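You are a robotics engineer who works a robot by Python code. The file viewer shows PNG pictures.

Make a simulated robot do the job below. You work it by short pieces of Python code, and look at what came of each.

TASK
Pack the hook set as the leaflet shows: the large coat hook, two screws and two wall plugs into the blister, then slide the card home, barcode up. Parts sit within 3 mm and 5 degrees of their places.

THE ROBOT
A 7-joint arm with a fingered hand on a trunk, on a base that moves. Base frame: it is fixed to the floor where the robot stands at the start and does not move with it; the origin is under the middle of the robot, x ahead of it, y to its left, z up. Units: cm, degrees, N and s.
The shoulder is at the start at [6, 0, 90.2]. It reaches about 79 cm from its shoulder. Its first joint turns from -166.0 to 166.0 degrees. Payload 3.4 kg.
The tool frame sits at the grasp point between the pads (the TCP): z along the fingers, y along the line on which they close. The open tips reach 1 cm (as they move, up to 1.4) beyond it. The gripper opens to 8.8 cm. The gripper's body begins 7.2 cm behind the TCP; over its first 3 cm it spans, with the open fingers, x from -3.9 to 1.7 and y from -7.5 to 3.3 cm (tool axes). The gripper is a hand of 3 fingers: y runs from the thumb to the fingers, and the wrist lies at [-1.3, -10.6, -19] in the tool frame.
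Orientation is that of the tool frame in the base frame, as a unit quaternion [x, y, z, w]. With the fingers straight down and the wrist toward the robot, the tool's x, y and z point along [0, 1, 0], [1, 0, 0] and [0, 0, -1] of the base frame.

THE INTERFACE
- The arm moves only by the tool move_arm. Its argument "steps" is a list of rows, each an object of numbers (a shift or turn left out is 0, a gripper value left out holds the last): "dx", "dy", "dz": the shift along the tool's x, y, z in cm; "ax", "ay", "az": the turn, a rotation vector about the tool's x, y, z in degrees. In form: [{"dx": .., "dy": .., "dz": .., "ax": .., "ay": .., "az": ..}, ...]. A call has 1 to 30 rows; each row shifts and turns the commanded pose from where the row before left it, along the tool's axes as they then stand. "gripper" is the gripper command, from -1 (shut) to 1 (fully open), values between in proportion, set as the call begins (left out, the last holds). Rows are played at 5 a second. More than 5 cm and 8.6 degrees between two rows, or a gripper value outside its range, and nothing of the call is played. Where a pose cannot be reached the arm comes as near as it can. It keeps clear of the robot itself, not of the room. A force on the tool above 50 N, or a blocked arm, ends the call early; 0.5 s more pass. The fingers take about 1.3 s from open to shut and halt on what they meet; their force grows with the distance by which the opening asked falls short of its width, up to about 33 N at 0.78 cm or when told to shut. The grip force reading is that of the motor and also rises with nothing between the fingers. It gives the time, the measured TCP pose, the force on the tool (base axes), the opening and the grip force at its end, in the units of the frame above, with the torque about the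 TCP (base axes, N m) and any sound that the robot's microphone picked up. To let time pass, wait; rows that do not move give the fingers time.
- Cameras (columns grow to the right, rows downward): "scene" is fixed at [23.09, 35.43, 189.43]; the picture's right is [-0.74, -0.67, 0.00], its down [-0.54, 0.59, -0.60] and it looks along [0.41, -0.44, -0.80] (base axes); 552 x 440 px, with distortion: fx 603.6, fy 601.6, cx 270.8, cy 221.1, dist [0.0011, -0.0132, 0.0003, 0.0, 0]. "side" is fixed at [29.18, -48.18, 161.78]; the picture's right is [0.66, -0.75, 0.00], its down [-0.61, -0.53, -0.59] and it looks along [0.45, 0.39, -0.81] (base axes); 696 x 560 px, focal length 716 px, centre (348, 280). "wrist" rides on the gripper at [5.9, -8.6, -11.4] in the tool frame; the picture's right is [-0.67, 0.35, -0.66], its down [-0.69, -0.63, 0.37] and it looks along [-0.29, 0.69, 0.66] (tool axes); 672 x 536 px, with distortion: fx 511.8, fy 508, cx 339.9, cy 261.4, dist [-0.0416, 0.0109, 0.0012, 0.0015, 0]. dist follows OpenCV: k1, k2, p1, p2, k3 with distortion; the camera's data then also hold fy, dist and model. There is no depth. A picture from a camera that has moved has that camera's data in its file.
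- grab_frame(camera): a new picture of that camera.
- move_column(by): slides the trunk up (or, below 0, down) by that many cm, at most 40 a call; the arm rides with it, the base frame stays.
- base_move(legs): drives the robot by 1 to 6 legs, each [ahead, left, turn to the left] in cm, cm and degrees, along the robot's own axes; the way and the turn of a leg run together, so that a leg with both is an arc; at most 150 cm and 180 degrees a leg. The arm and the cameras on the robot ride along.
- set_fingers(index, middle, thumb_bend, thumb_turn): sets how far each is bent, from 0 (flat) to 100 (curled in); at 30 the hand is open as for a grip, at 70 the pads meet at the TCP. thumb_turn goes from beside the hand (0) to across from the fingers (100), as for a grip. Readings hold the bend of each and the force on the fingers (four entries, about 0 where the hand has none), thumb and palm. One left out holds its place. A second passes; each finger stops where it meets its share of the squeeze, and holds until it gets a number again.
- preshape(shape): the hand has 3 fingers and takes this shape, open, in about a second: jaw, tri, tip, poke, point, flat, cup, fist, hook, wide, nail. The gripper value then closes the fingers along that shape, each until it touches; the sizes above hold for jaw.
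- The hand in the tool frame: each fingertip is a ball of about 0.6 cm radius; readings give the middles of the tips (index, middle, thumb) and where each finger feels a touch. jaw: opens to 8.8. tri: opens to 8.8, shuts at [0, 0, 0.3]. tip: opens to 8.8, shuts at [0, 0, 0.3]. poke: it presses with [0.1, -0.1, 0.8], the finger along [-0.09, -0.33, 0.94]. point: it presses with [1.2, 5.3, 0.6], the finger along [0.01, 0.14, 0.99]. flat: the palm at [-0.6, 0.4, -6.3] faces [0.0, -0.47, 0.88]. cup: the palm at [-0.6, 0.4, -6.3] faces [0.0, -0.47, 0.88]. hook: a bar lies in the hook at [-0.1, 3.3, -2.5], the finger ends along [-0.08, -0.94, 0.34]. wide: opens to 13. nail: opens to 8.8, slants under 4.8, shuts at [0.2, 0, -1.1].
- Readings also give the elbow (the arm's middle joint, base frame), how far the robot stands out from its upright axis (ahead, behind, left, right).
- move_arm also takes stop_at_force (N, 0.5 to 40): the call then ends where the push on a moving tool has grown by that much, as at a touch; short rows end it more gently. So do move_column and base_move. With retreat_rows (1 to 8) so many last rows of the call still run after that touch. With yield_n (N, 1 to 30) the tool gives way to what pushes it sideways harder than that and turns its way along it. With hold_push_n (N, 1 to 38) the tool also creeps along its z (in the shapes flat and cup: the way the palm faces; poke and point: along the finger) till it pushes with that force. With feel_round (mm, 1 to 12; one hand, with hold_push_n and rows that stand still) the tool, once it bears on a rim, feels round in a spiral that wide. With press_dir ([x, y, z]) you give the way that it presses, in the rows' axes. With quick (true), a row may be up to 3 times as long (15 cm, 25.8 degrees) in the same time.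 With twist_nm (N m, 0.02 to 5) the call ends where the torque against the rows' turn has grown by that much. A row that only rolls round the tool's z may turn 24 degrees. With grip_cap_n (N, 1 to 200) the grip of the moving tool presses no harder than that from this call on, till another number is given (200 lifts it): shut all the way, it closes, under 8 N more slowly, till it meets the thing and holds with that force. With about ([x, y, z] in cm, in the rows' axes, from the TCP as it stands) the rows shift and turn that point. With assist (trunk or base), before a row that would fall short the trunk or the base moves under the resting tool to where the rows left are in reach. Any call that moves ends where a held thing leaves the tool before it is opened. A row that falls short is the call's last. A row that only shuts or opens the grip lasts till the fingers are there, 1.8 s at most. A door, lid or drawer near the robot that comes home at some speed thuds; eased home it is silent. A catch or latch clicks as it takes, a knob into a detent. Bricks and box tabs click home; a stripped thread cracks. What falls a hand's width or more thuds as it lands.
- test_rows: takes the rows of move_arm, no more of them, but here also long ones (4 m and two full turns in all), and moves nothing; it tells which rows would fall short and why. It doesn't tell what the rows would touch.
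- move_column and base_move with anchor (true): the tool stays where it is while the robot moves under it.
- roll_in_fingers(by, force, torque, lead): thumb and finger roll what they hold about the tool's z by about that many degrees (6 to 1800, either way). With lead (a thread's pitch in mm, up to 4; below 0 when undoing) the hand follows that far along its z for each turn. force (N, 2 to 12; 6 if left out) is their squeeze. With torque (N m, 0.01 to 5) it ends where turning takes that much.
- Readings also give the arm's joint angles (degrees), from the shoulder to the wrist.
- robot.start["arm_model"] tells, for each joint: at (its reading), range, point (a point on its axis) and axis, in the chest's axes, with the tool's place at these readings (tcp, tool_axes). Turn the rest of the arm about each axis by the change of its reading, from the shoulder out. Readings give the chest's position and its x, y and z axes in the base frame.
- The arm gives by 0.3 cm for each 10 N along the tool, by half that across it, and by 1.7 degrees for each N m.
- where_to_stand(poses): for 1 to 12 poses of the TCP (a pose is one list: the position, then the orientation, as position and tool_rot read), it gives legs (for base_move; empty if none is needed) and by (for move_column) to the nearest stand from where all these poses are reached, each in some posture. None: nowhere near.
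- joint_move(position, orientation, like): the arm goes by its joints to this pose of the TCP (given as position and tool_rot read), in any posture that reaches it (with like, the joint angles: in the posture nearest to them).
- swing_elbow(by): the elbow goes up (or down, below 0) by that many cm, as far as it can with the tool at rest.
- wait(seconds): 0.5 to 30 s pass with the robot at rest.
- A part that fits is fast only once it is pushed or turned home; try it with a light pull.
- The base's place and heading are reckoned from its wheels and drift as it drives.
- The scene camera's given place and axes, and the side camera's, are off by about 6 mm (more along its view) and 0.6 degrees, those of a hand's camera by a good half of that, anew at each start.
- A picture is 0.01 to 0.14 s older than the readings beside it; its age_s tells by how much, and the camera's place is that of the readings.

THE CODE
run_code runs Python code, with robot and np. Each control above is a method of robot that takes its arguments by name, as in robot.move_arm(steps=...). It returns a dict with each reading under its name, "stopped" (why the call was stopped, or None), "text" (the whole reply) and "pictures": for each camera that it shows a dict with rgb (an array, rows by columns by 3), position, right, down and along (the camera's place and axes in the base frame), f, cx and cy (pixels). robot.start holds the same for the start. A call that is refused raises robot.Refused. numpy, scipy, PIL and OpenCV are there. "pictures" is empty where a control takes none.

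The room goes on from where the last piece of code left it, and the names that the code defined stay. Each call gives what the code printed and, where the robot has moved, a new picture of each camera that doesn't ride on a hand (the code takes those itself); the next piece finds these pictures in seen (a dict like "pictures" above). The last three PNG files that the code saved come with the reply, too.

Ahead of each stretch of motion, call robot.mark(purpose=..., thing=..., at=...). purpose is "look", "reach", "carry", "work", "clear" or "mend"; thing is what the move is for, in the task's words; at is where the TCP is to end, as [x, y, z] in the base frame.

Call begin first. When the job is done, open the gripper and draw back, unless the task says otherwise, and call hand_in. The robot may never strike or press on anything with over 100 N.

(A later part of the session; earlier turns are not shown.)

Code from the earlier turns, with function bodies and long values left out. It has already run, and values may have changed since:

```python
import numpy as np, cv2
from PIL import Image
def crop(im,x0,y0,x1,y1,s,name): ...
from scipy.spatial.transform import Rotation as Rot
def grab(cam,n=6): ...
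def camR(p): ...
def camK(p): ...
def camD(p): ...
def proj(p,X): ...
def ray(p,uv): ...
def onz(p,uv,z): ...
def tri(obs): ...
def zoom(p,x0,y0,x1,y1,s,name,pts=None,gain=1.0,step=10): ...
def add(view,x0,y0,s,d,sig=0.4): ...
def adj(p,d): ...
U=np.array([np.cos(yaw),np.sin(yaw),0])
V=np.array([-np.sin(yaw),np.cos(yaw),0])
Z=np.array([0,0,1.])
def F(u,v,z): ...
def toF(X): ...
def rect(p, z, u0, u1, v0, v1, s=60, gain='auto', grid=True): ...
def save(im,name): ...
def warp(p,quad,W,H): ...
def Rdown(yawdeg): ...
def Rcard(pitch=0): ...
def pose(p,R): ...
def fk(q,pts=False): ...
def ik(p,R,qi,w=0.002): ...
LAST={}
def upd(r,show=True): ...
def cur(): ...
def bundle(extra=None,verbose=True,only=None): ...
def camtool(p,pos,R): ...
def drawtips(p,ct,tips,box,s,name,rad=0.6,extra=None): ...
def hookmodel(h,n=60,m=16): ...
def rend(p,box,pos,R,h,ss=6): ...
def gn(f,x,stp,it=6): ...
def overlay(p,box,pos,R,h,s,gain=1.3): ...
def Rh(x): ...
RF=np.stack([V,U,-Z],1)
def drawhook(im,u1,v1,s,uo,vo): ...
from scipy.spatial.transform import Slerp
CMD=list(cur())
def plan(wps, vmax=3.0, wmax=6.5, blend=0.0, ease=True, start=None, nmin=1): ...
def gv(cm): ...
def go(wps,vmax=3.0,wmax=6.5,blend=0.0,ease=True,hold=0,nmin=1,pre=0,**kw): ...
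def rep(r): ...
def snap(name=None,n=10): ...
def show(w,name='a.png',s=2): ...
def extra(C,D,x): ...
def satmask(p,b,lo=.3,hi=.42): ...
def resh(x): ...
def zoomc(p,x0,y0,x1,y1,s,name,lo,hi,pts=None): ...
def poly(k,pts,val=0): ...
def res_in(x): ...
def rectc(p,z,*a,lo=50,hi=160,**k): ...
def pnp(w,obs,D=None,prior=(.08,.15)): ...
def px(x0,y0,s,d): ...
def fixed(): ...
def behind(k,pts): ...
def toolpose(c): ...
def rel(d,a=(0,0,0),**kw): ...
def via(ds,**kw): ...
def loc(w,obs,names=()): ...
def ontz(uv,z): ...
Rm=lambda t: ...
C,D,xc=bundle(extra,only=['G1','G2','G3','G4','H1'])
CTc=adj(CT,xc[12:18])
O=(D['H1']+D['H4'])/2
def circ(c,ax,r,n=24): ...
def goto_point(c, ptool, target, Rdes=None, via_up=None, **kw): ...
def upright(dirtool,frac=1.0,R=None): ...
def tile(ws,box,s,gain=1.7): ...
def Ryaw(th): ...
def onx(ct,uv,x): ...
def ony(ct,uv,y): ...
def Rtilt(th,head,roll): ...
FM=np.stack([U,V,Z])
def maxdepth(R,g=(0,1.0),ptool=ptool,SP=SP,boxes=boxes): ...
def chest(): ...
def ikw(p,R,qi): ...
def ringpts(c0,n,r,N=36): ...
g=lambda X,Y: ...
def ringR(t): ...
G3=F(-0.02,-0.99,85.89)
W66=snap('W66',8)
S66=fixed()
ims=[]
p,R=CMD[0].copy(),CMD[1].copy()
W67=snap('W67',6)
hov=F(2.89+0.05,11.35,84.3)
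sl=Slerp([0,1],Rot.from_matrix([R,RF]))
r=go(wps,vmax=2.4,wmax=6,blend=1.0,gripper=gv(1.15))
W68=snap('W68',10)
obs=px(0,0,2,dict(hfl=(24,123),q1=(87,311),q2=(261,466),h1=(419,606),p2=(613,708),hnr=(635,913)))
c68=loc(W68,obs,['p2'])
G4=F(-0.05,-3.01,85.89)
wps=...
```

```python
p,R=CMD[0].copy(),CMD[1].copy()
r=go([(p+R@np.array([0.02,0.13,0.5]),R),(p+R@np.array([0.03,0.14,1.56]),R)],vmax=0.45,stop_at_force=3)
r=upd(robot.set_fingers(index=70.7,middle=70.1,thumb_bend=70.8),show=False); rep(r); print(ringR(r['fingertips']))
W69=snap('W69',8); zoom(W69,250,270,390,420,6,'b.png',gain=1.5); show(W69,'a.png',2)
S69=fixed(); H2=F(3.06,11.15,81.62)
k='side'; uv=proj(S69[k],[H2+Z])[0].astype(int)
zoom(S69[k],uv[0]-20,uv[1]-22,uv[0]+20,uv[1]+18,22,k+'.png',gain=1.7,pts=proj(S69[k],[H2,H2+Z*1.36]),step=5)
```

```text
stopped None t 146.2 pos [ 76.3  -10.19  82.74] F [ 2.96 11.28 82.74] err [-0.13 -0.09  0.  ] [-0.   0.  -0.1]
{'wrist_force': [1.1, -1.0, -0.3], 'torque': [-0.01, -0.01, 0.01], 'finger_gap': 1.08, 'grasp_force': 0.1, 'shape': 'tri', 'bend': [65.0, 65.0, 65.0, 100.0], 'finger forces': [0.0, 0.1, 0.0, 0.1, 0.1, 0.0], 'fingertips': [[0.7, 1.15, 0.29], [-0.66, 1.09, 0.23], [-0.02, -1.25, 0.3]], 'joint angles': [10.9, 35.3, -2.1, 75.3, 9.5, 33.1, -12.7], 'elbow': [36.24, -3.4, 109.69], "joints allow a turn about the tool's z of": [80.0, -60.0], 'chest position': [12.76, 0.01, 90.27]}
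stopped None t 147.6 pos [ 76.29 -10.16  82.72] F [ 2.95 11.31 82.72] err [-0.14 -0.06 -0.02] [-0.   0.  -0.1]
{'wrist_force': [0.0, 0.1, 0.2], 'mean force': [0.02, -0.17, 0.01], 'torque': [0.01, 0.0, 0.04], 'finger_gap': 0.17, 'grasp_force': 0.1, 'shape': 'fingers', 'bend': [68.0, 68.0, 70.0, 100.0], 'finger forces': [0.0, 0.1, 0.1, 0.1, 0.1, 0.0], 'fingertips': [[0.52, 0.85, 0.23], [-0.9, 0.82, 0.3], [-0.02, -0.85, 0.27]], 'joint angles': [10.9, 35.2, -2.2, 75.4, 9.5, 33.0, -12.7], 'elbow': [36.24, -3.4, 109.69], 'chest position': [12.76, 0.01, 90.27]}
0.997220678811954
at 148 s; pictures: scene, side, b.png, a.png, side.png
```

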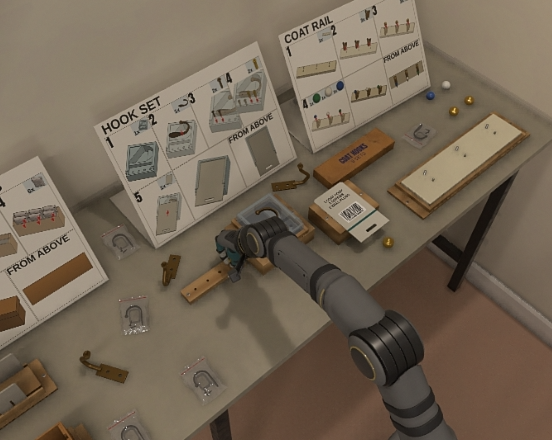

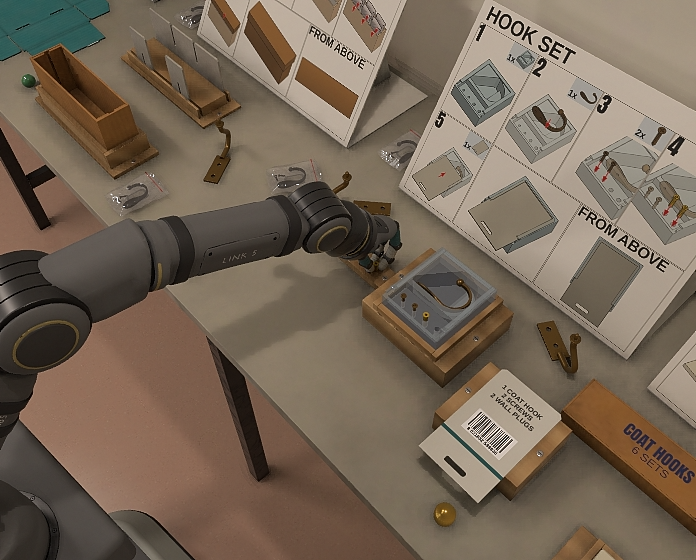

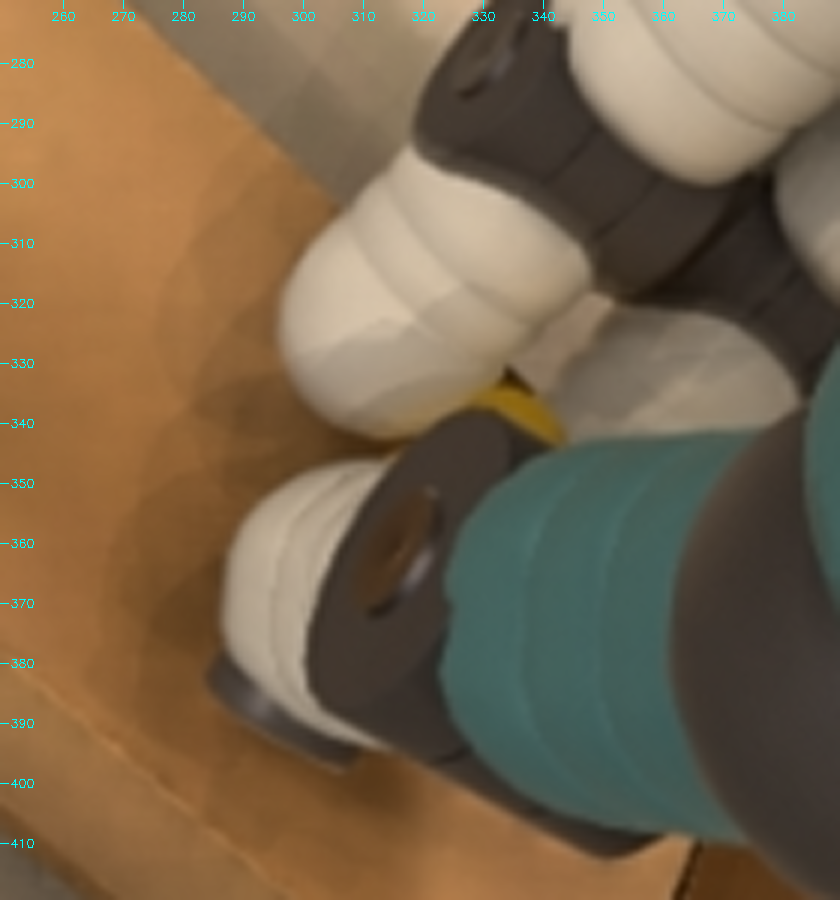

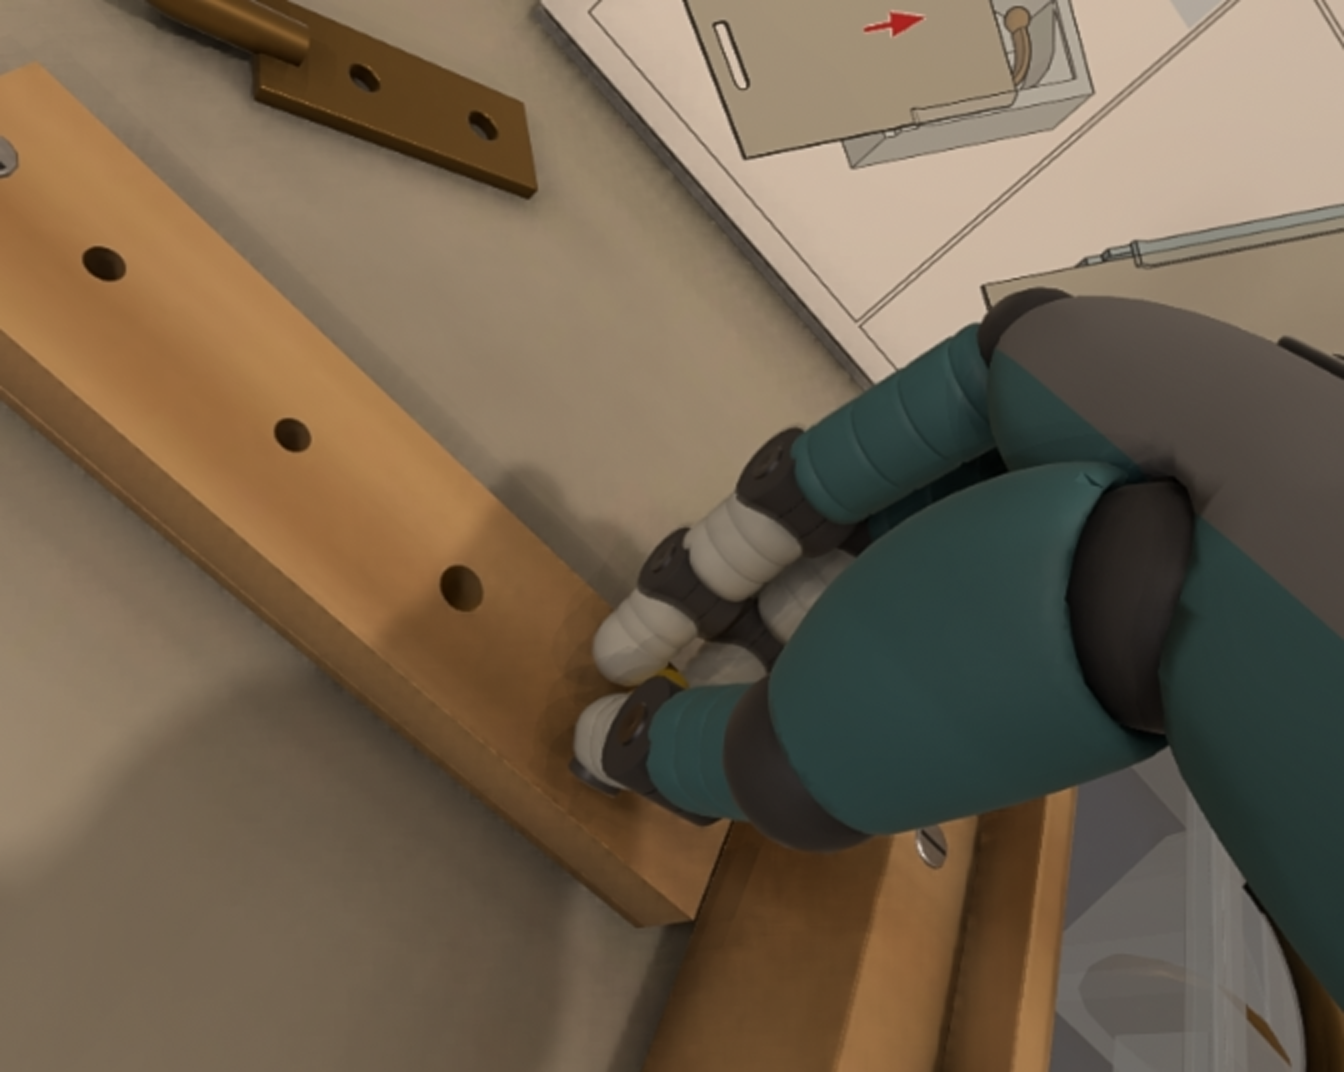

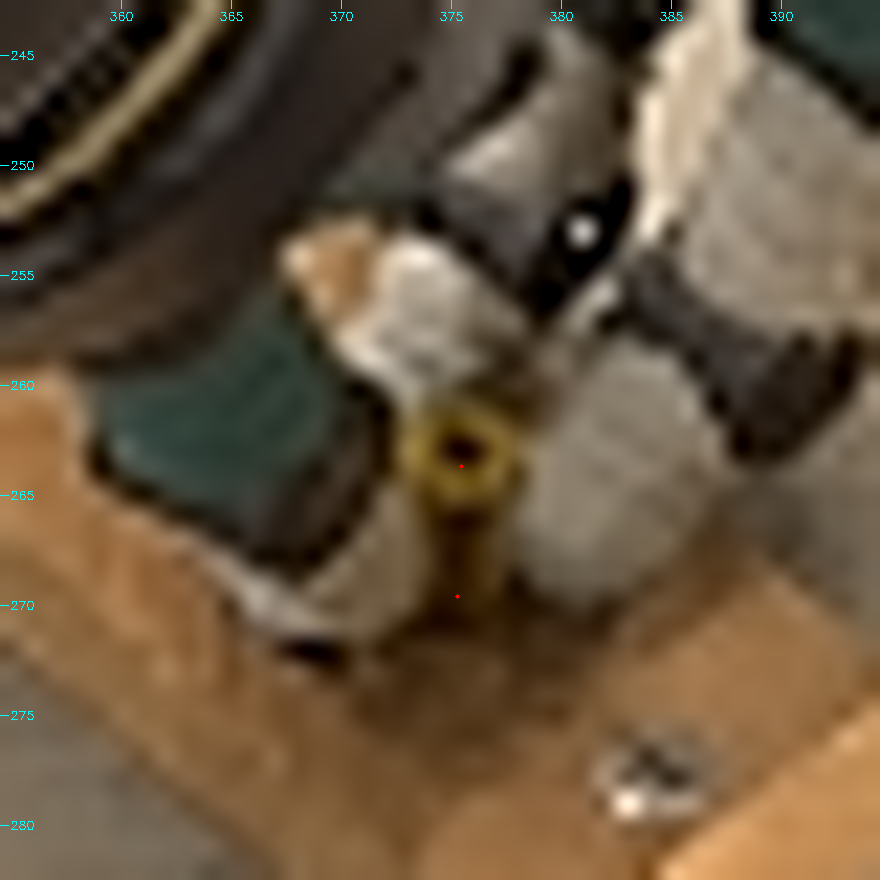

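```python
r=upd(robot.wait(seconds=0.5),show=False); rep(r); print(ringR(r['fingertips']))
W70=snap('W70',8); zoom(W70,250,270,390,420,6,'b.png',gain=1.5)
```

```text
stopped None t 148.7 pos [ 76.29 -10.15  82.72] F [ 2.95 11.32 82.72] err [-0.14 -0.05 -0.02] [-0.   0.  -0.1]
{'wrist_force': [-0.4, 0.6, 0.0], 'mean force': [0.48, 0.06, 0.1], 'torque': [0.02, -0.03, 0.01], 'finger_gap': 0.02, 'grasp_force': 0.3, 'shape': 'fingers', 'bend': [70.0, 69.0, 70.0, 100.0], 'finger forces': [0.1, 0.2, 0.0, 0.0, 0.3, 0.0], 'fingertips': [[0.48, 0.63, 0.31], [-0.89, 0.68, 0.27], [-0.06, -0.63, 0.29]], 'touch': [None, None, [-0.07, -0.19, 0.09]], 'joint angles': [10.9, 35.2, -2.2, 75.4, 9.5, 33.0, -12.7], 'elbow': [36.24, -3.4, 109.69], 'chest position': [12.76, 0.01, 90.27]}
0.83117447134598
at 149 s; pictures: scene, side, b.png
```

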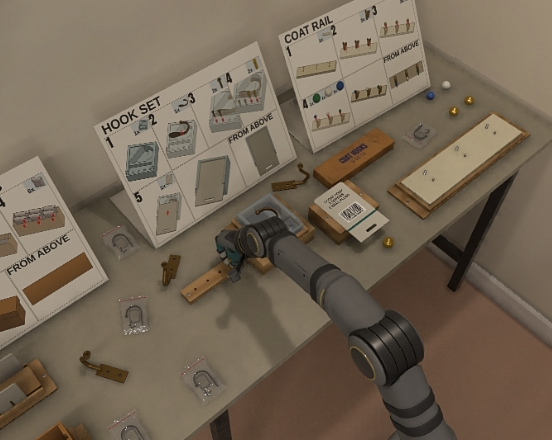

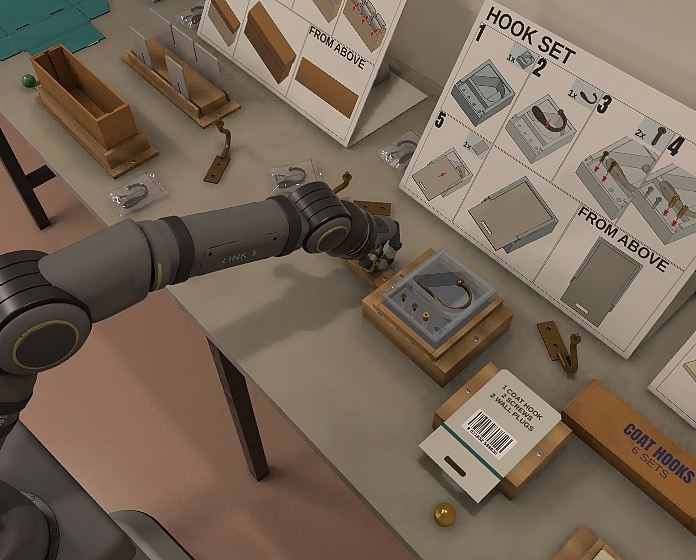

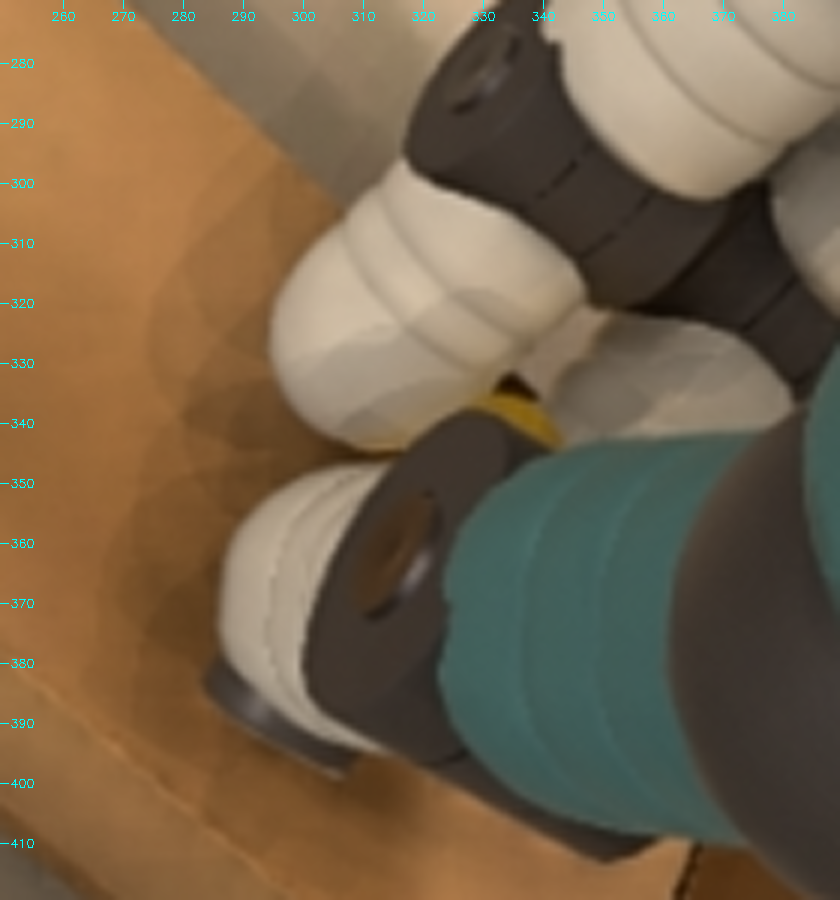

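```python
robot.mark(purpose='carry',thing='second wall plug',at=[float(x) for x in F(-0.2,-2.8,87.5).round(2)])
p,R=CMD[0].copy(),CMD[1].copy()
r=go([(p+Z*2.3,R)],vmax=0.55)
if r['stopped'] and toF(cur()[0])[2]<83.2:
    print('retry'); p,R=CMD[0].copy(),CMD[1].copy(); r=go([(p+Z*2.3,R)],vmax=0.55)
W71=snap('W71',15); show(W71,'a.png',2); zoom(W71,260,320,360,400,10,'b.png',gain=1.5)
S71=fixed()
k='side'; uv=proj(S71[k],[H2+Z*2.5])[0].astype(int)
zoom(S71[k],uv[0]-12,uv[1]-13,uv[0]+12,uv[1]+15,36,k+'.png',gain=1.7,pts=proj(S71[k],[H2]),step=5); print(uv[0]-12,uv[1]-13)
```

```text
stopped None t 150.5 pos [ 76.45 -10.08  84.93] F [ 3.1  11.4  84.93] err [ 0.02  0.02 -0.11] [ 0.01  0.16 -0.1 ]
{'wrist_force': [0.4, 0.1, -0.5], 'torque': [-0.02, -0.02, -0.03], 'finger_gap': 0.02, 'grasp_force': 0.2, 'shape': 'fingers', 'bend': [70.0, 69.0, 68.0, 100.0], 'finger forces': [0.1, 0.1, 0.0, 0.0, 0.2, 0.0], 'fingertips': [[0.48, 0.63, 0.31], [-0.87, 0.59, 0.31], [0.0, -0.8, 0.17]], 'joint angles': [10.7, 34.1, -2.6, 73.0, 9.1, 36.6, -12.1], 'elbow': [35.97, -3.22, 109.66], "joints allow a turn about the tool's z of": [80.0, -50.0], 'chest position': [12.76, 0.01, 90.27]}
363 245
at 150 s; pictures: scene, side, a.png, b.png, side.png
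```

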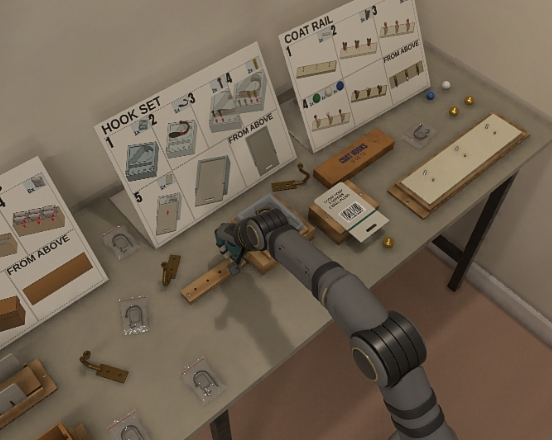

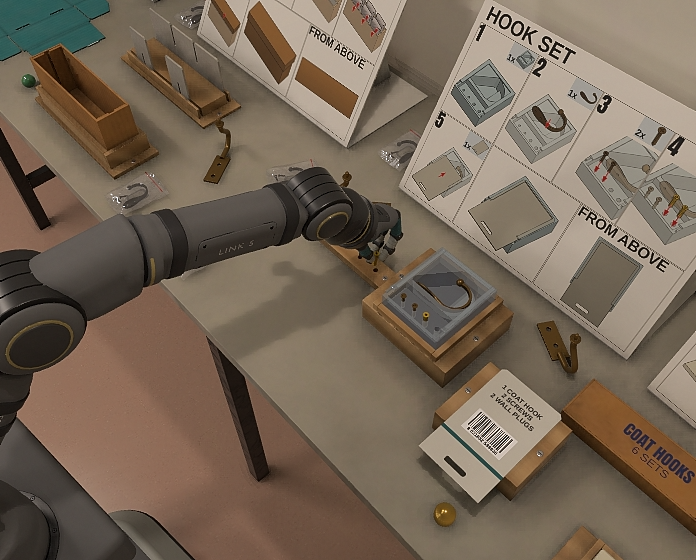

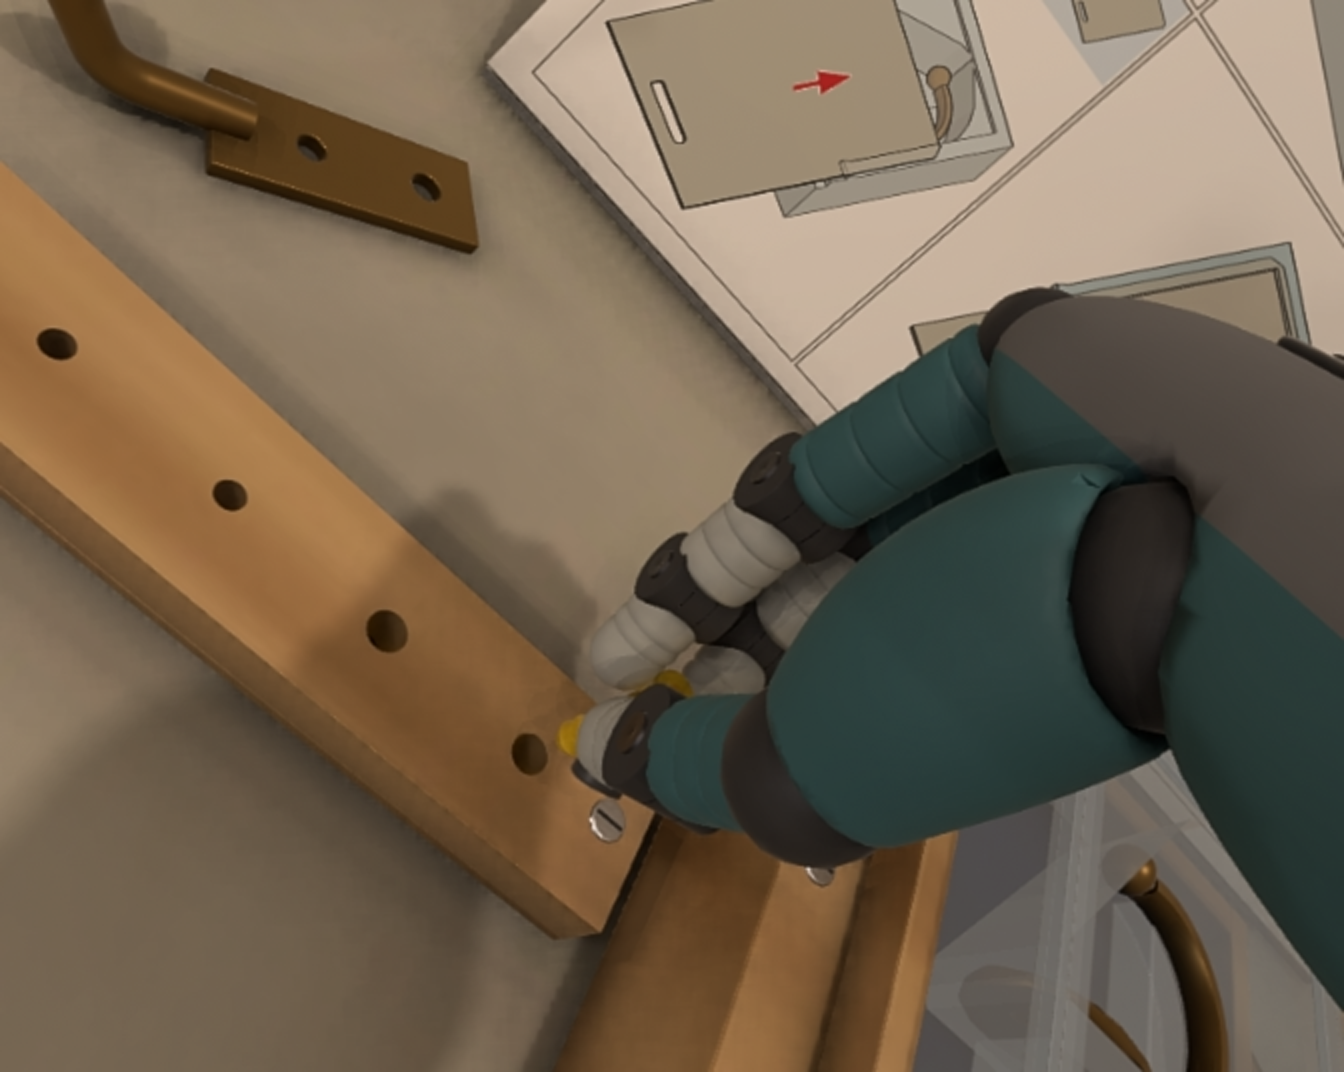

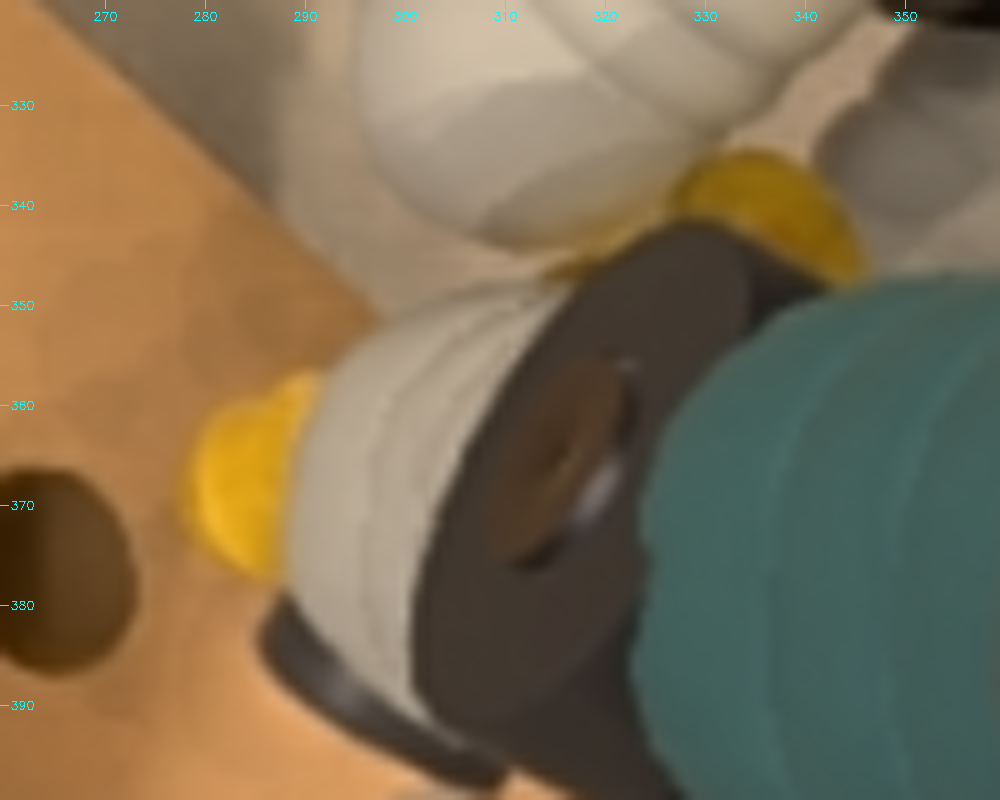

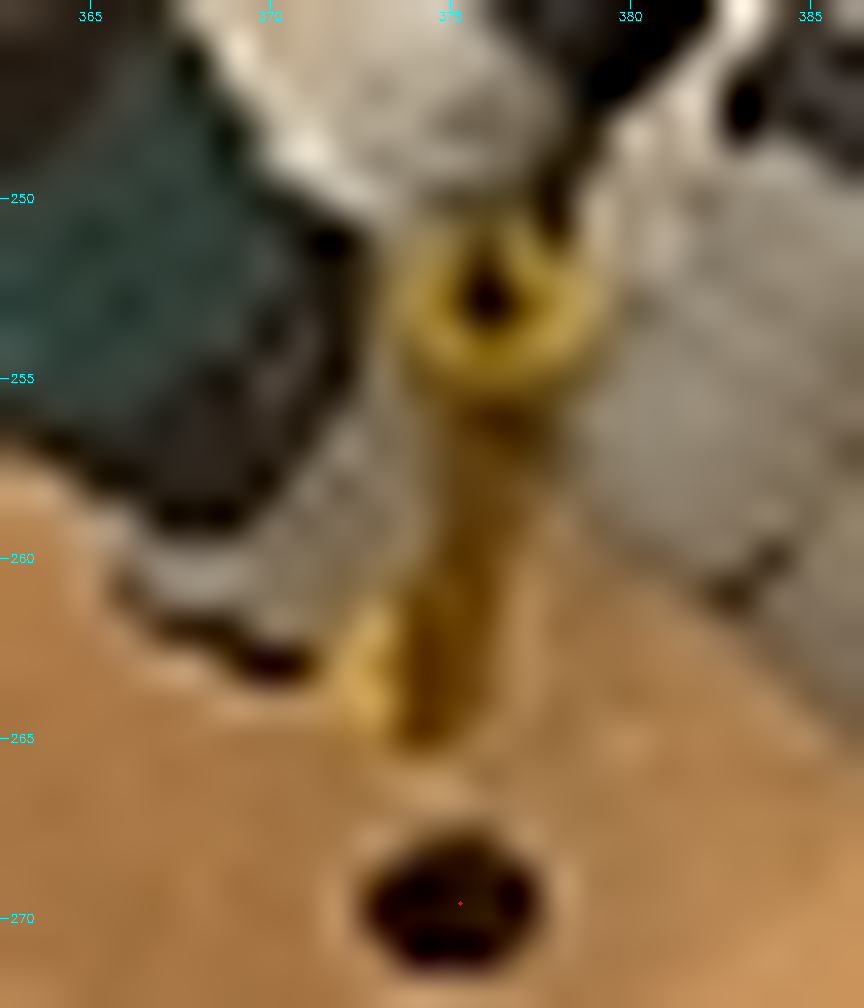

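```python
obs=px(0,0,2,dict(q1=(56,344),q2=(229,495),h1=(387,630),hB=(606,820),hnr=(601,932)))
D['h2']=H2; obs['h2']=g(529,753)
c71=loc(W71,obs); pv,Rv=c71['tool']
Tp,e1=tri([(c71,(335.7,346.6)),(S71['side'],(376.2,252.7))]); Bp,e2=tri([(c71,(285.7,368.4)),(S71['side'],(374.0,263.6))])
Tt=Rv.T@(Tp-pv); Bt=Rv.T@(Bp-pv); nd=(Bt-Tt)/np.linalg.norm(Bt-Tt); print(Tt.round(2),Bt.round(2),np.linalg.norm(Bt-Tt),nd.round(3),e1,e2)
zoom(W71,270,325,355,385,13,'b.png',gain=1.5,pts=proj(CTc,ringpts(Bt,nd,0.28)+ringpts(Tt,nd,0.375)))
drawtips(W71,CTc,W71['tips'],(270,280,400,410),7,'a.png')
```

```text
pnp [ 0.   -0.13 -0.03 -0.07 -0.01 -0.07] [ 0.  -0.   0.1 -0.1 -0.3  0.1 -0.1 -0.9 -0.1  0.5  0.8 -0. ]
vision tool [ 2.97 11.3  85.03] [ 0.16  0.13 -0.02] read [ 3.1  11.4  84.93]
[-0.13  0.15 -0.3 ] [-0.06 -0.1   1.94] 2.2614079273500174 [ 0.034 -0.109  0.993] [array([ 0.3, -0.6]), array([-0.1,  0.1])] [array([-0.2,  0.2]), array([ 0. , -0.1])]
at 150 s; pictures: b.png, a.png
```

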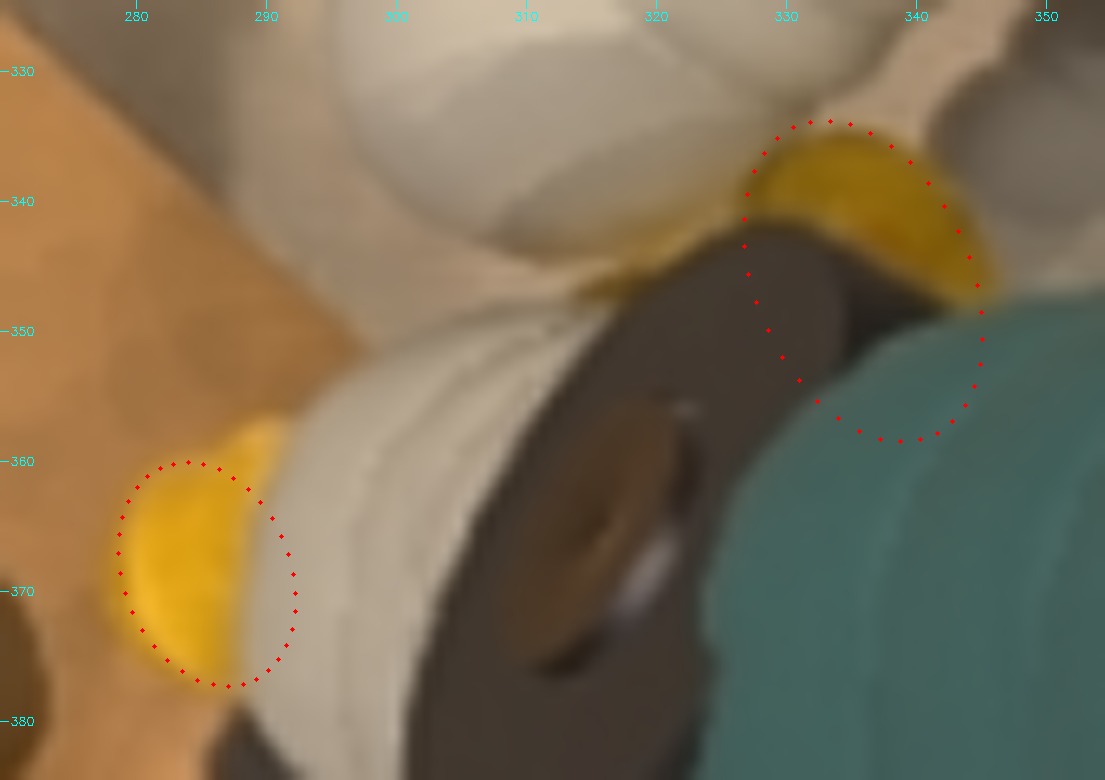

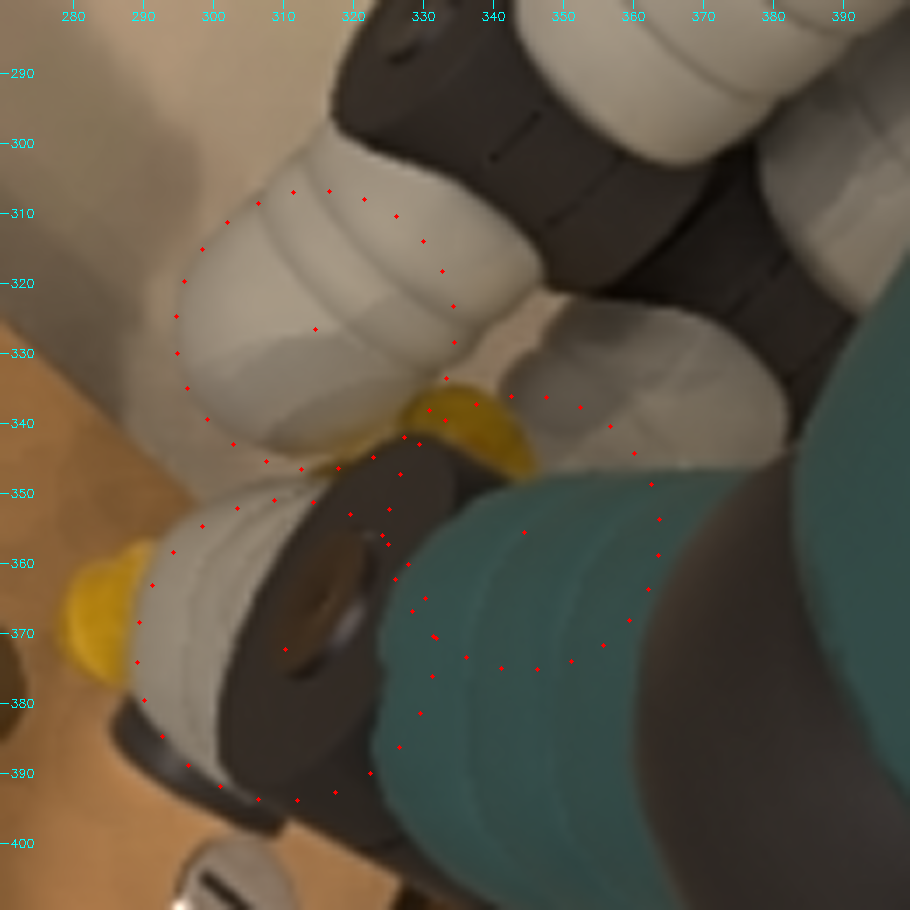

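```python
import inspect
print(CMD)
print(G4,toF(G4))
print({k:np.round(toF(v),2) for k,v in D.items()})
print(LAST['text'])
```

```text
[array([ 76.42917424, -10.10242131,  85.04      ]), array([[ 1.02792537e-01,  9.94702817e-01,  7.72195208e-18],
       [ 9.94702817e-01, -1.02792537e-01,  2.19939048e-17],
       [ 1.24924023e-17, -7.97552400e-20, -1.00000000e+00]])]
[ 71.83656982 -24.0944542   85.89      ] [-5.000e-02 -3.010e+00  8.589e+01]
{'Bfl': array([ 9.06,  4.71, 87.51]), 'Bfr': array([ 8.95, -4.8 , 87.64]), 'Bnl': array([-2.13,  4.71, 87.29]), 'Bnr': array([-2.16, -4.64, 87.07]), 'G1': array([ 0.  ,  2.98, 85.85]), 'G2': array([-2.000e-02,  1.000e+00,  8.588e+01]), 'G3': array([-3.000e-02, -9.900e-01,  8.588e+01]), 'G4': array([-4.000e-02, -2.990e+00,  8.588e+01]), 'H1': array([1.000e-02, 3.000e+00, 8.594e+01]), 'H2': array([ 0.  ,  1.  , 85.92]), 'H3': array([ 0.  , -1.01, 85.89]), 'H4': array([-1.000e-02, -3.000e+00,  8.596e+01]), 'bL': array([ 3.49,  6.66, 84.19]), 'ball': array([-1.81, 19.22, 80.8 ]), 'bfl': array([ 9.98,  7.4 , 84.13]), 'bnl': array([-3.05,  7.4 , 84.16]), 'bnl0': array([-3.03,  7.44, 80.31]), 'bnr': array([-3.08, -7.45, 84.18]), 'cL': array([ -3.06, -11.04,  84.67]), 'cR': array([ -3.05, -21.9 ,  84.58]), 'cnl': array([-12.51, -11.95,  84.73]), 'cnr': array([-12.54, -20.93,  84.77]), 'csl': array([ -8.51, -12.  ,  84.78]), 'csr': array([ -8.55, -20.96,  84.76]), 'dfl': array([  1.92, -10.29,  84.64]), 'dfr': array([  1.94, -22.71,  84.55]), 'dnl': array([ -8.  , -10.32,  84.57]), 'dnr': array([ -7.99, -22.66,  84.55]), 'hA': array([ 3.1 , 22.64, 81.64]), 'hB': array([ 3.1 ,  9.26, 81.51]), 'hfl': array([ 4.79, 23.41, 81.59]), 'hfr': array([ 4.74,  8.45, 81.56]), 'hnl': array([ 1.39, 23.42, 81.61]), 'hnr': array([ 1.32,  8.49, 81.64]), 'k1':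 array([-4.66, 23.82, 81.61]), 'k2': array([-5.47, 22.25, 81.37]), 'lfl': array([ -3.85, -13.6 ,  84.84]), 'lfr': array([ -3.79, -19.33,  84.74]), 'lnl': array([ -7.18, -13.59,  84.89]), 'lnr': array([ -7.14, -19.33,  84.8 ]), 'p1': array([ 3.06, 14.35, 82.98]), 'p2': array([ 3.06, 11.15, 82.97]), 'q1': array([ 3.07, 20.74, 81.62]), 's1': array([ 3.1 , 20.73, 82.97]), 's2': array([ 3.09, 17.56, 82.98]), 'slot': array([-11.28, -16.43,  84.75]), 'q2': array([ 3.06, 17.55, 81.62]), 'h1': array([ 3.05, 14.37, 81.62]), 'h2': array([ 3.06, 11.15, 81.62])}
clock: 150.5
position: [76.45, -10.08, 84.93]
tool_rot: [0.743, 0.669, -0.001, -0.001]
wrist_force: [0.4, 0.1, -0.5]
torque: [-0.02, -0.02, -0.03]
finger_gap: 0.02
grasp_force: 0.2
shape: fingers
bend: [70.0, 69.0, 68.0, 100.0]
finger forces: [0.1, 0.1, 0.0, 0.0, 0.2, 0.0]
fingertips: [[0.48, 0.63, 0.31], [-0.87, 0.59, 0.31], [0.0, -0.8, 0.17]]
joint angles: [10.7, 34.1, -2.6, 73.0, 9.1, 36.6, -12.1]
elbow: [35.97, -3.22, 109.66]
joints allow a turn about the tool's z of: [80.0, -50.0]
trunk travel left (down, up): [-37.5, 21.5]
robot x, y, heading: [12.88, 0.16, -0.2]
stands out: [67.7, 25.9, 24.1, 23.8]
chest position: [12.76, 0.01, 90.27]
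chest axes: [[1.0, -0.0012, 0.0], [0.0012, 1.0, -0.0004], [0.0, 0.0004, 1.0]]
at 150 s; pictures: none, as the robot has not moved
```

```python
w=snap('a.png')
print(type(w), w.keys() if isinstance(w,dict) else None)
show(w,'a.png',2)
fx=fixed()
print(type(fx))
```

```text
<class 'dict'> dict_keys(['position', 'right', 'down', 'along', 'f', 'cx', 'cy', 'fy', 'dist', 'model', 'age_s', 'rgb', 'f32', 'std', 'r', 'tcp', 'cmd', 'tips'])
<class 'dict'>
at 150 s; pictures: a.png
```

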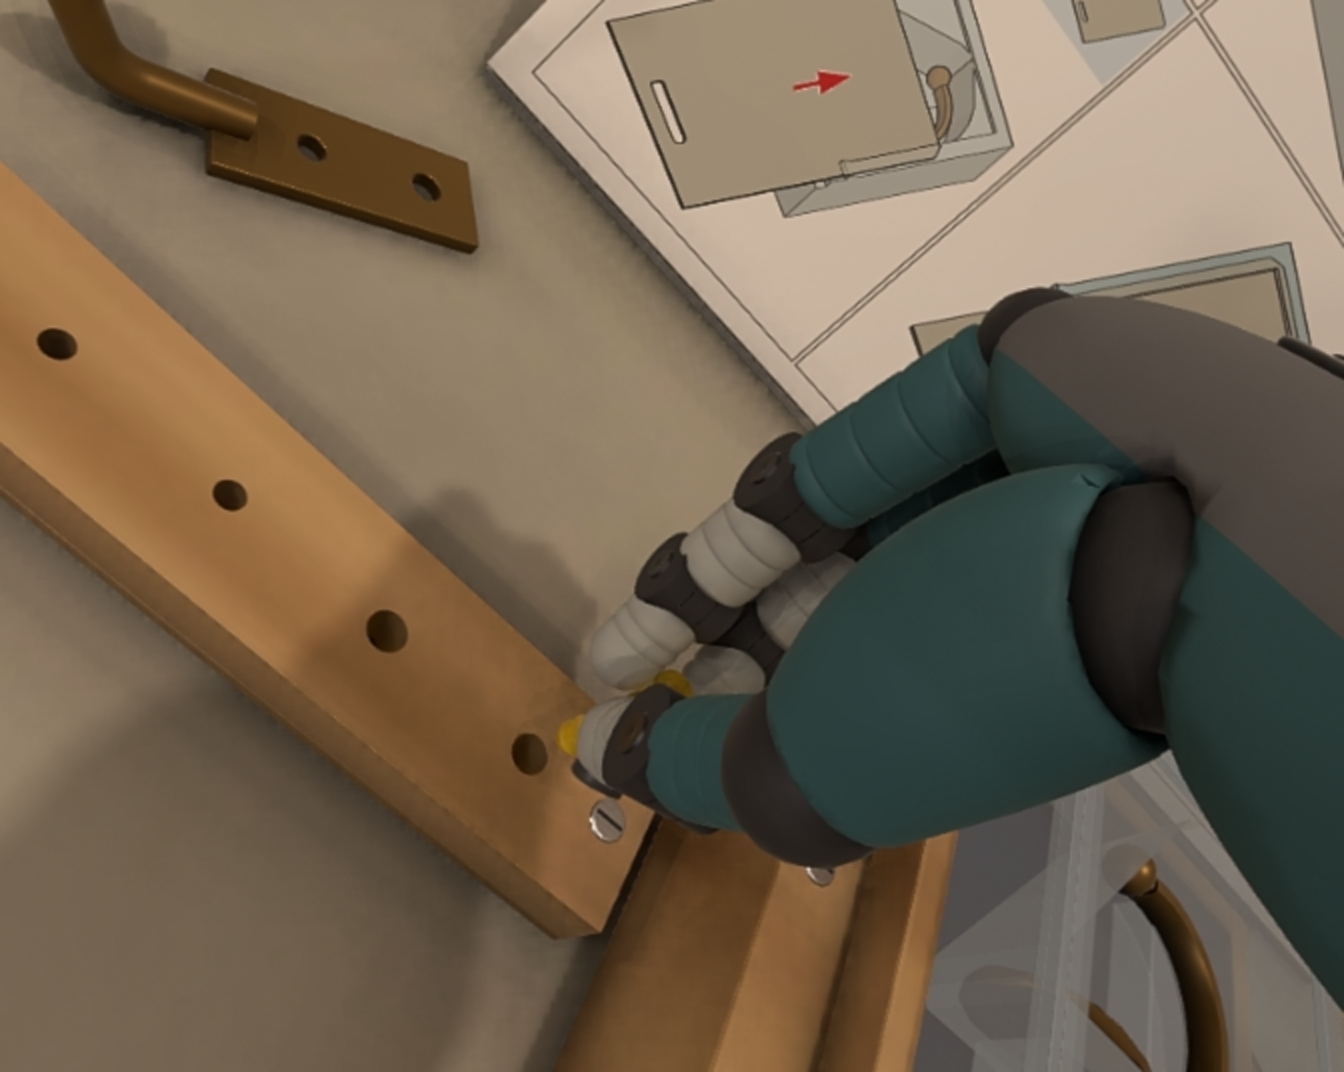

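```python
from scipy.spatial.transform import Rotation as Rot
tips_=np.array([[0.48,0.63,0.31],[-0.87,0.59,0.31],[0.0,-0.78,0.18]])
print(Tt,Bt,nd)
def fpts(tips):
    P=[]
    for i,t in enumerate(tips):
        a=np.radians(42 if i<2 else -22)
        d=np.array([0,np.sin(a),-np.cos(a)])
        P.append([t+d*s for s in np.linspace(0,2.0,11)])
    return np.array(P)
# obstacles in F
obs=[]
for u in np.arange(-0.7,3.0,0.05):
    if u<0.08:
        f=(u+0.7)/0.78; zt=87.88+(87.55-87.88)*f; zb=87.75+(87.33-87.75)*f
    else: zt,zb=87.55,87.33
    for v in np.arange(-4.7,-3.97,0.06):
        obs+= [(u,v,zt),(u,v,zb)]
    obs+= [(u,-3.98,zt),(u,-3.98,zb),(u,-3.98,(zt+zb)/2)]
rail=np.array(obs)
wall=[]
for z in np.arange(85.9,87.21,0.1):
    for u in np.arange(-1.74,1.71,0.08): wall.append((u,-4.17,z))
    for v in np.arange(-4.17,4.17,0.08): wall+= [(-1.74,v,z),(1.70,v,z)]
for u in np.arange(-1.52,3,0.08): wall.append((u,-4.54,87.58))
wall=np.array(wall)
g3=np.array([(0.375*np.cos(a)-0.03,-1+0.375*np.sin(a),86.88) for a in np.linspace(0,6.28,24)])
def clear(R,zb,off=(0,0),tips=tips_):
    tgt=F(-0.05+off[0],-3.0+off[1],zb)
    p=tgt-R@Bt
    P=fpts(tips)
    out=[]
    for i in range(3):
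        Q=np.array([toF(p+R@q) for q in P[i]])
        out.append([np.min(np.linalg.norm(Q[:,None]-o[None],axis=2))-0.6 for o in (rail,wall,g3)])
    return np.array(out)
for yaw in (20,25,30,35,42):
  for tilt in (0,4):
    R=Rot.from_rotvec(-U*np.radians(tilt)).as_matrix()@upright(nd,1.0,Ryaw(yaw))
    for zb in (85.9,85.4):
        c=clear(R,zb)
        print(yaw,tilt,zb,'rail',c[:,0].round(2),'wall',c[:,1].round(2),'g3',c[:,2].round(2), 'axis',(FM@(R@nd)).round(3))
```

```text
[-0.13296138  0.14813256 -0.30315458] [-0.05575555 -0.09816835  1.94347421] [ 0.0341406  -0.10891485  0.99346463]
20 0 85.9 rail [ 1.12 -0.15  0.22] wall [0.81 0.16 0.31] g3 [0.55 1.78 1.5 ] axis [-0. -0. -1.]
20 0 85.4 rail [ 1.14 -0.11  0.27] wall [0.54 0.03 0.09] g3 [0.34 1.68 1.39] axis [-0. -0. -1.]
20 4 85.9 rail [ 1.24 -0.03  0.34] wall [0.77 0.28 0.32] g3 [0.43 1.68 1.4 ] axis [-0.    -0.07  -0.998]
20 4 85.4 rail [ 1.26 -0.01  0.4 ] wall [0.49 0.15 0.09] g3 [0.22 1.56 1.29] axis [-0.    -0.07  -0.998]
25 0 85.9 rail [ 1.15 -0.09  0.14] wall [0.88 0.22 0.33] g3 [0.52 1.74 1.56] axis [-0. -0. -1.]
25 0 85.4 rail [ 1.17 -0.05  0.18] wall [0.61 0.1  0.11] g3 [0.3  1.63 1.45] axis [-0. -0. -1.]
25 4 85.9 rail [1.26 0.04 0.26] wall [0.84 0.34 0.34] g3 [0.4  1.64 1.46] axis [-0.    -0.07  -0.998]
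25 4 85.4 rail [1.29 0.05 0.3 ] wall [0.56 0.19 0.12] g3 [0.18 1.51 1.35] axis [-0.    -0.07  -0.998]
30 0 85.9 rail [ 1.17 -0.02  0.05] wall [0.95 0.28 0.32] g3 [0.5  1.68 1.62] axis [-0. -0. -1.]
30 0 85.4 rail [1.18 0.01 0.08] wall [0.68 0.16 0.14] g3 [0.27 1.57 1.51] axis [-0. -0. -1.]
30 4 85.9 rail [1.28 0.11 0.17] wall [0.91 0.4  0.36] g3 [0.38 1.59 1.52] axis [-0.    -0.07  -0.998]
30 4 85.4 rail [1.31 0.12 0.2 ] wall [0.64 0.17 0.15] g3 [0.14 1.45 1.4 ] axis [-0.    -0.07  -0.998]
35 0 85.9 rail [ 1.18  0.05 -0.04] wall [1.02 0.34 0.25] g3 [0.49 1.63 1.67] axis [-0. -0. -1.]
35 0 85.4 rail [ 1.2   0.08 -0.02] wall [0.77 0.15 0.11] g3 [0.25 1.51 1.57] axis [-0. -0. -1.]
35 4 85.9 rail [1.3  0.18 0.09] wall [0.98 0.41 0.37] g3 [0.36 1.53 1.57] axis [-0.    -0.07  -0.998]
35 4 85.4 rail [1.32 0.19 0.1 ] wall [0.73 0.15 0.19] g3 [0.11 1.39 1.46] axis [-0.    -0.07  -0.998]
42 0 85.9 rail [ 1.19  0.16 -0.17] wall [1.13 0.37 0.17] g3 [0.48 1.55 1.74] axis [-0. -0. -1.]
42 0 85.4 rail [ 1.21  0.18 -0.15] wall [0.9  0.14 0.  ] g3 [0.23 1.41 1.64] axis [-0. -0. -1.]
42 4 85.9 rail [ 1.3   0.28 -0.04] wall [1.09 0.37 0.29] g3 [0.35 1.45 1.64] axis [-0.    -0.07  -0.998]
42 4 85.4 rail [ 1.33  0.3  -0.04] wall [0.85 0.14 0.15] g3 [0.09 1.29 1.53] axis [-0.    -0.07  -0.998]
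at 150 s; pictures: none, as the robot has not moved
```

```python
print(toF(CMD[0]), c71['tool'] if 'tool' in c71 else None)
pv,Rv=c71['tool']
print(toF(pv), Rot.from_matrix(CMD[1].T@Rv).as_rotvec(degrees=True))
Rdes=Rot.from_rotvec(-U*np.radians(5)).as_matrix()@upright(nd,1.0,Ryaw(31))
for zb in (86.9,86.55,86.2,85.9,85.6,85.4):
    c=clear(Rdes,zb); print(zb,c.round(2).T.tolist())
offv=CMD[0]-pv
ph=F(-0.05,-2.92,86.75)-Rdes@Bt+offv
print(toF(ph),toF(O+offv)-toF(O))
Rm=Rot.from_matrix(CMD[1]); 
def sl(t): 
    return (Rot.from_rotvec(Rot.from_matrix(Rdes@CMD[1].T).as_rotvec()*t)*Rm).as_matrix()
wps=[(F(2.6,10.2,88.6),sl(0.12)),(F(1.6,6.6,91.2),sl(0.4)),(F(0.2,0.5,91.2),sl(0.85)),(ph+Z*1.3+V*0.3,Rdes),(ph,Rdes)]
rows,end,path=plan(wps,1.3,4.0,2.0)
print(len(rows))
for p_,R_ in path: print(toF(p_).round(2), toF(p_+R_@Bt).round(2))
print(robot.test_rows(steps=rows)['text'])
```

```text
[ 3.08 11.38 85.04] (array([ 76.31631925, -10.1713372 ,  85.02989082]), array([[ 0.10251233,  0.99472846, -0.0025515 ],
       [ 0.9947291 , -0.10250582,  0.00256208],
       [ 0.00228703, -0.0028007 , -0.99999346]]))
[ 2.97482686 11.29984851 85.02989082] [ 0.16048702  0.13101468 -0.01630814]
86.9 [[1.51, 0.73, 0.47], [1.46, 1.09, 1.06], [1.17, 2.08, 2.02]]
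86.55 [[1.4, 0.46, 0.27], [1.25, 0.84, 0.77], [0.86, 1.86, 1.8]]
86.2 [[1.33, 0.25, 0.19], [1.07, 0.6, 0.53], [0.56, 1.67, 1.62]]
85.9 [[1.31, 0.15, 0.19], [0.91, 0.43, 0.37], [0.34, 1.55, 1.5]]
85.6 [[1.32, 0.14, 0.2], [0.75, 0.27, 0.25], [0.18, 1.46, 1.42]]
85.4 [[1.34, 0.16, 0.21], [0.65, 0.16, 0.16], [0.1, 1.41, 1.39]]
[-0.10549834 -2.62489153 88.68827304] [0.10517314 0.08015149 0.01010918]
16
Traceback (most recent call last):
  File "code148", line 17, in <module>
    for p_,R_ in path: print(toF(p_).round(2), toF(p_+R_@Bt).round(2))
        ^^^^^
ValueError: too many values to unpack (expected 2)
at 150 s; pictures: none, as the robot has not moved
```

```python
for p_ in path: print(toF(np.array(p_)).round(2))
print(robot.test_rows(steps=rows)['text'])
```

```text
[ 3.01 11.2  85.59]
[ 2.87 10.85 86.63]
[ 2.69 10.39 87.82]
[ 2.47  9.71 88.83]
[ 2.2   8.76 89.64]
[ 1.91  7.73 90.37]
[ 1.63  6.64 90.94]
[ 1.34  5.45 91.18]
[ 1.05  4.19 91.2 ]
[ 0.75  2.92 91.2 ]
[ 0.47  1.65 91.18]
[ 0.23  0.4  91.02]
[ 6.000e-02 -8.000e-01  9.063e+01]
[-5.00e-02 -1.84e+00  9.00e+01]
[-0.09 -2.42 89.19]
[-0.11 -2.62 88.69]
every row is in reach
fingertips at the last pose, as now bent (base frame): [[72.2, -23.0, 88.3], [72.8, -24.3, 88.4], [71.1, -24.1, 88.3]]
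at 150 s; pictures: scene, side
```

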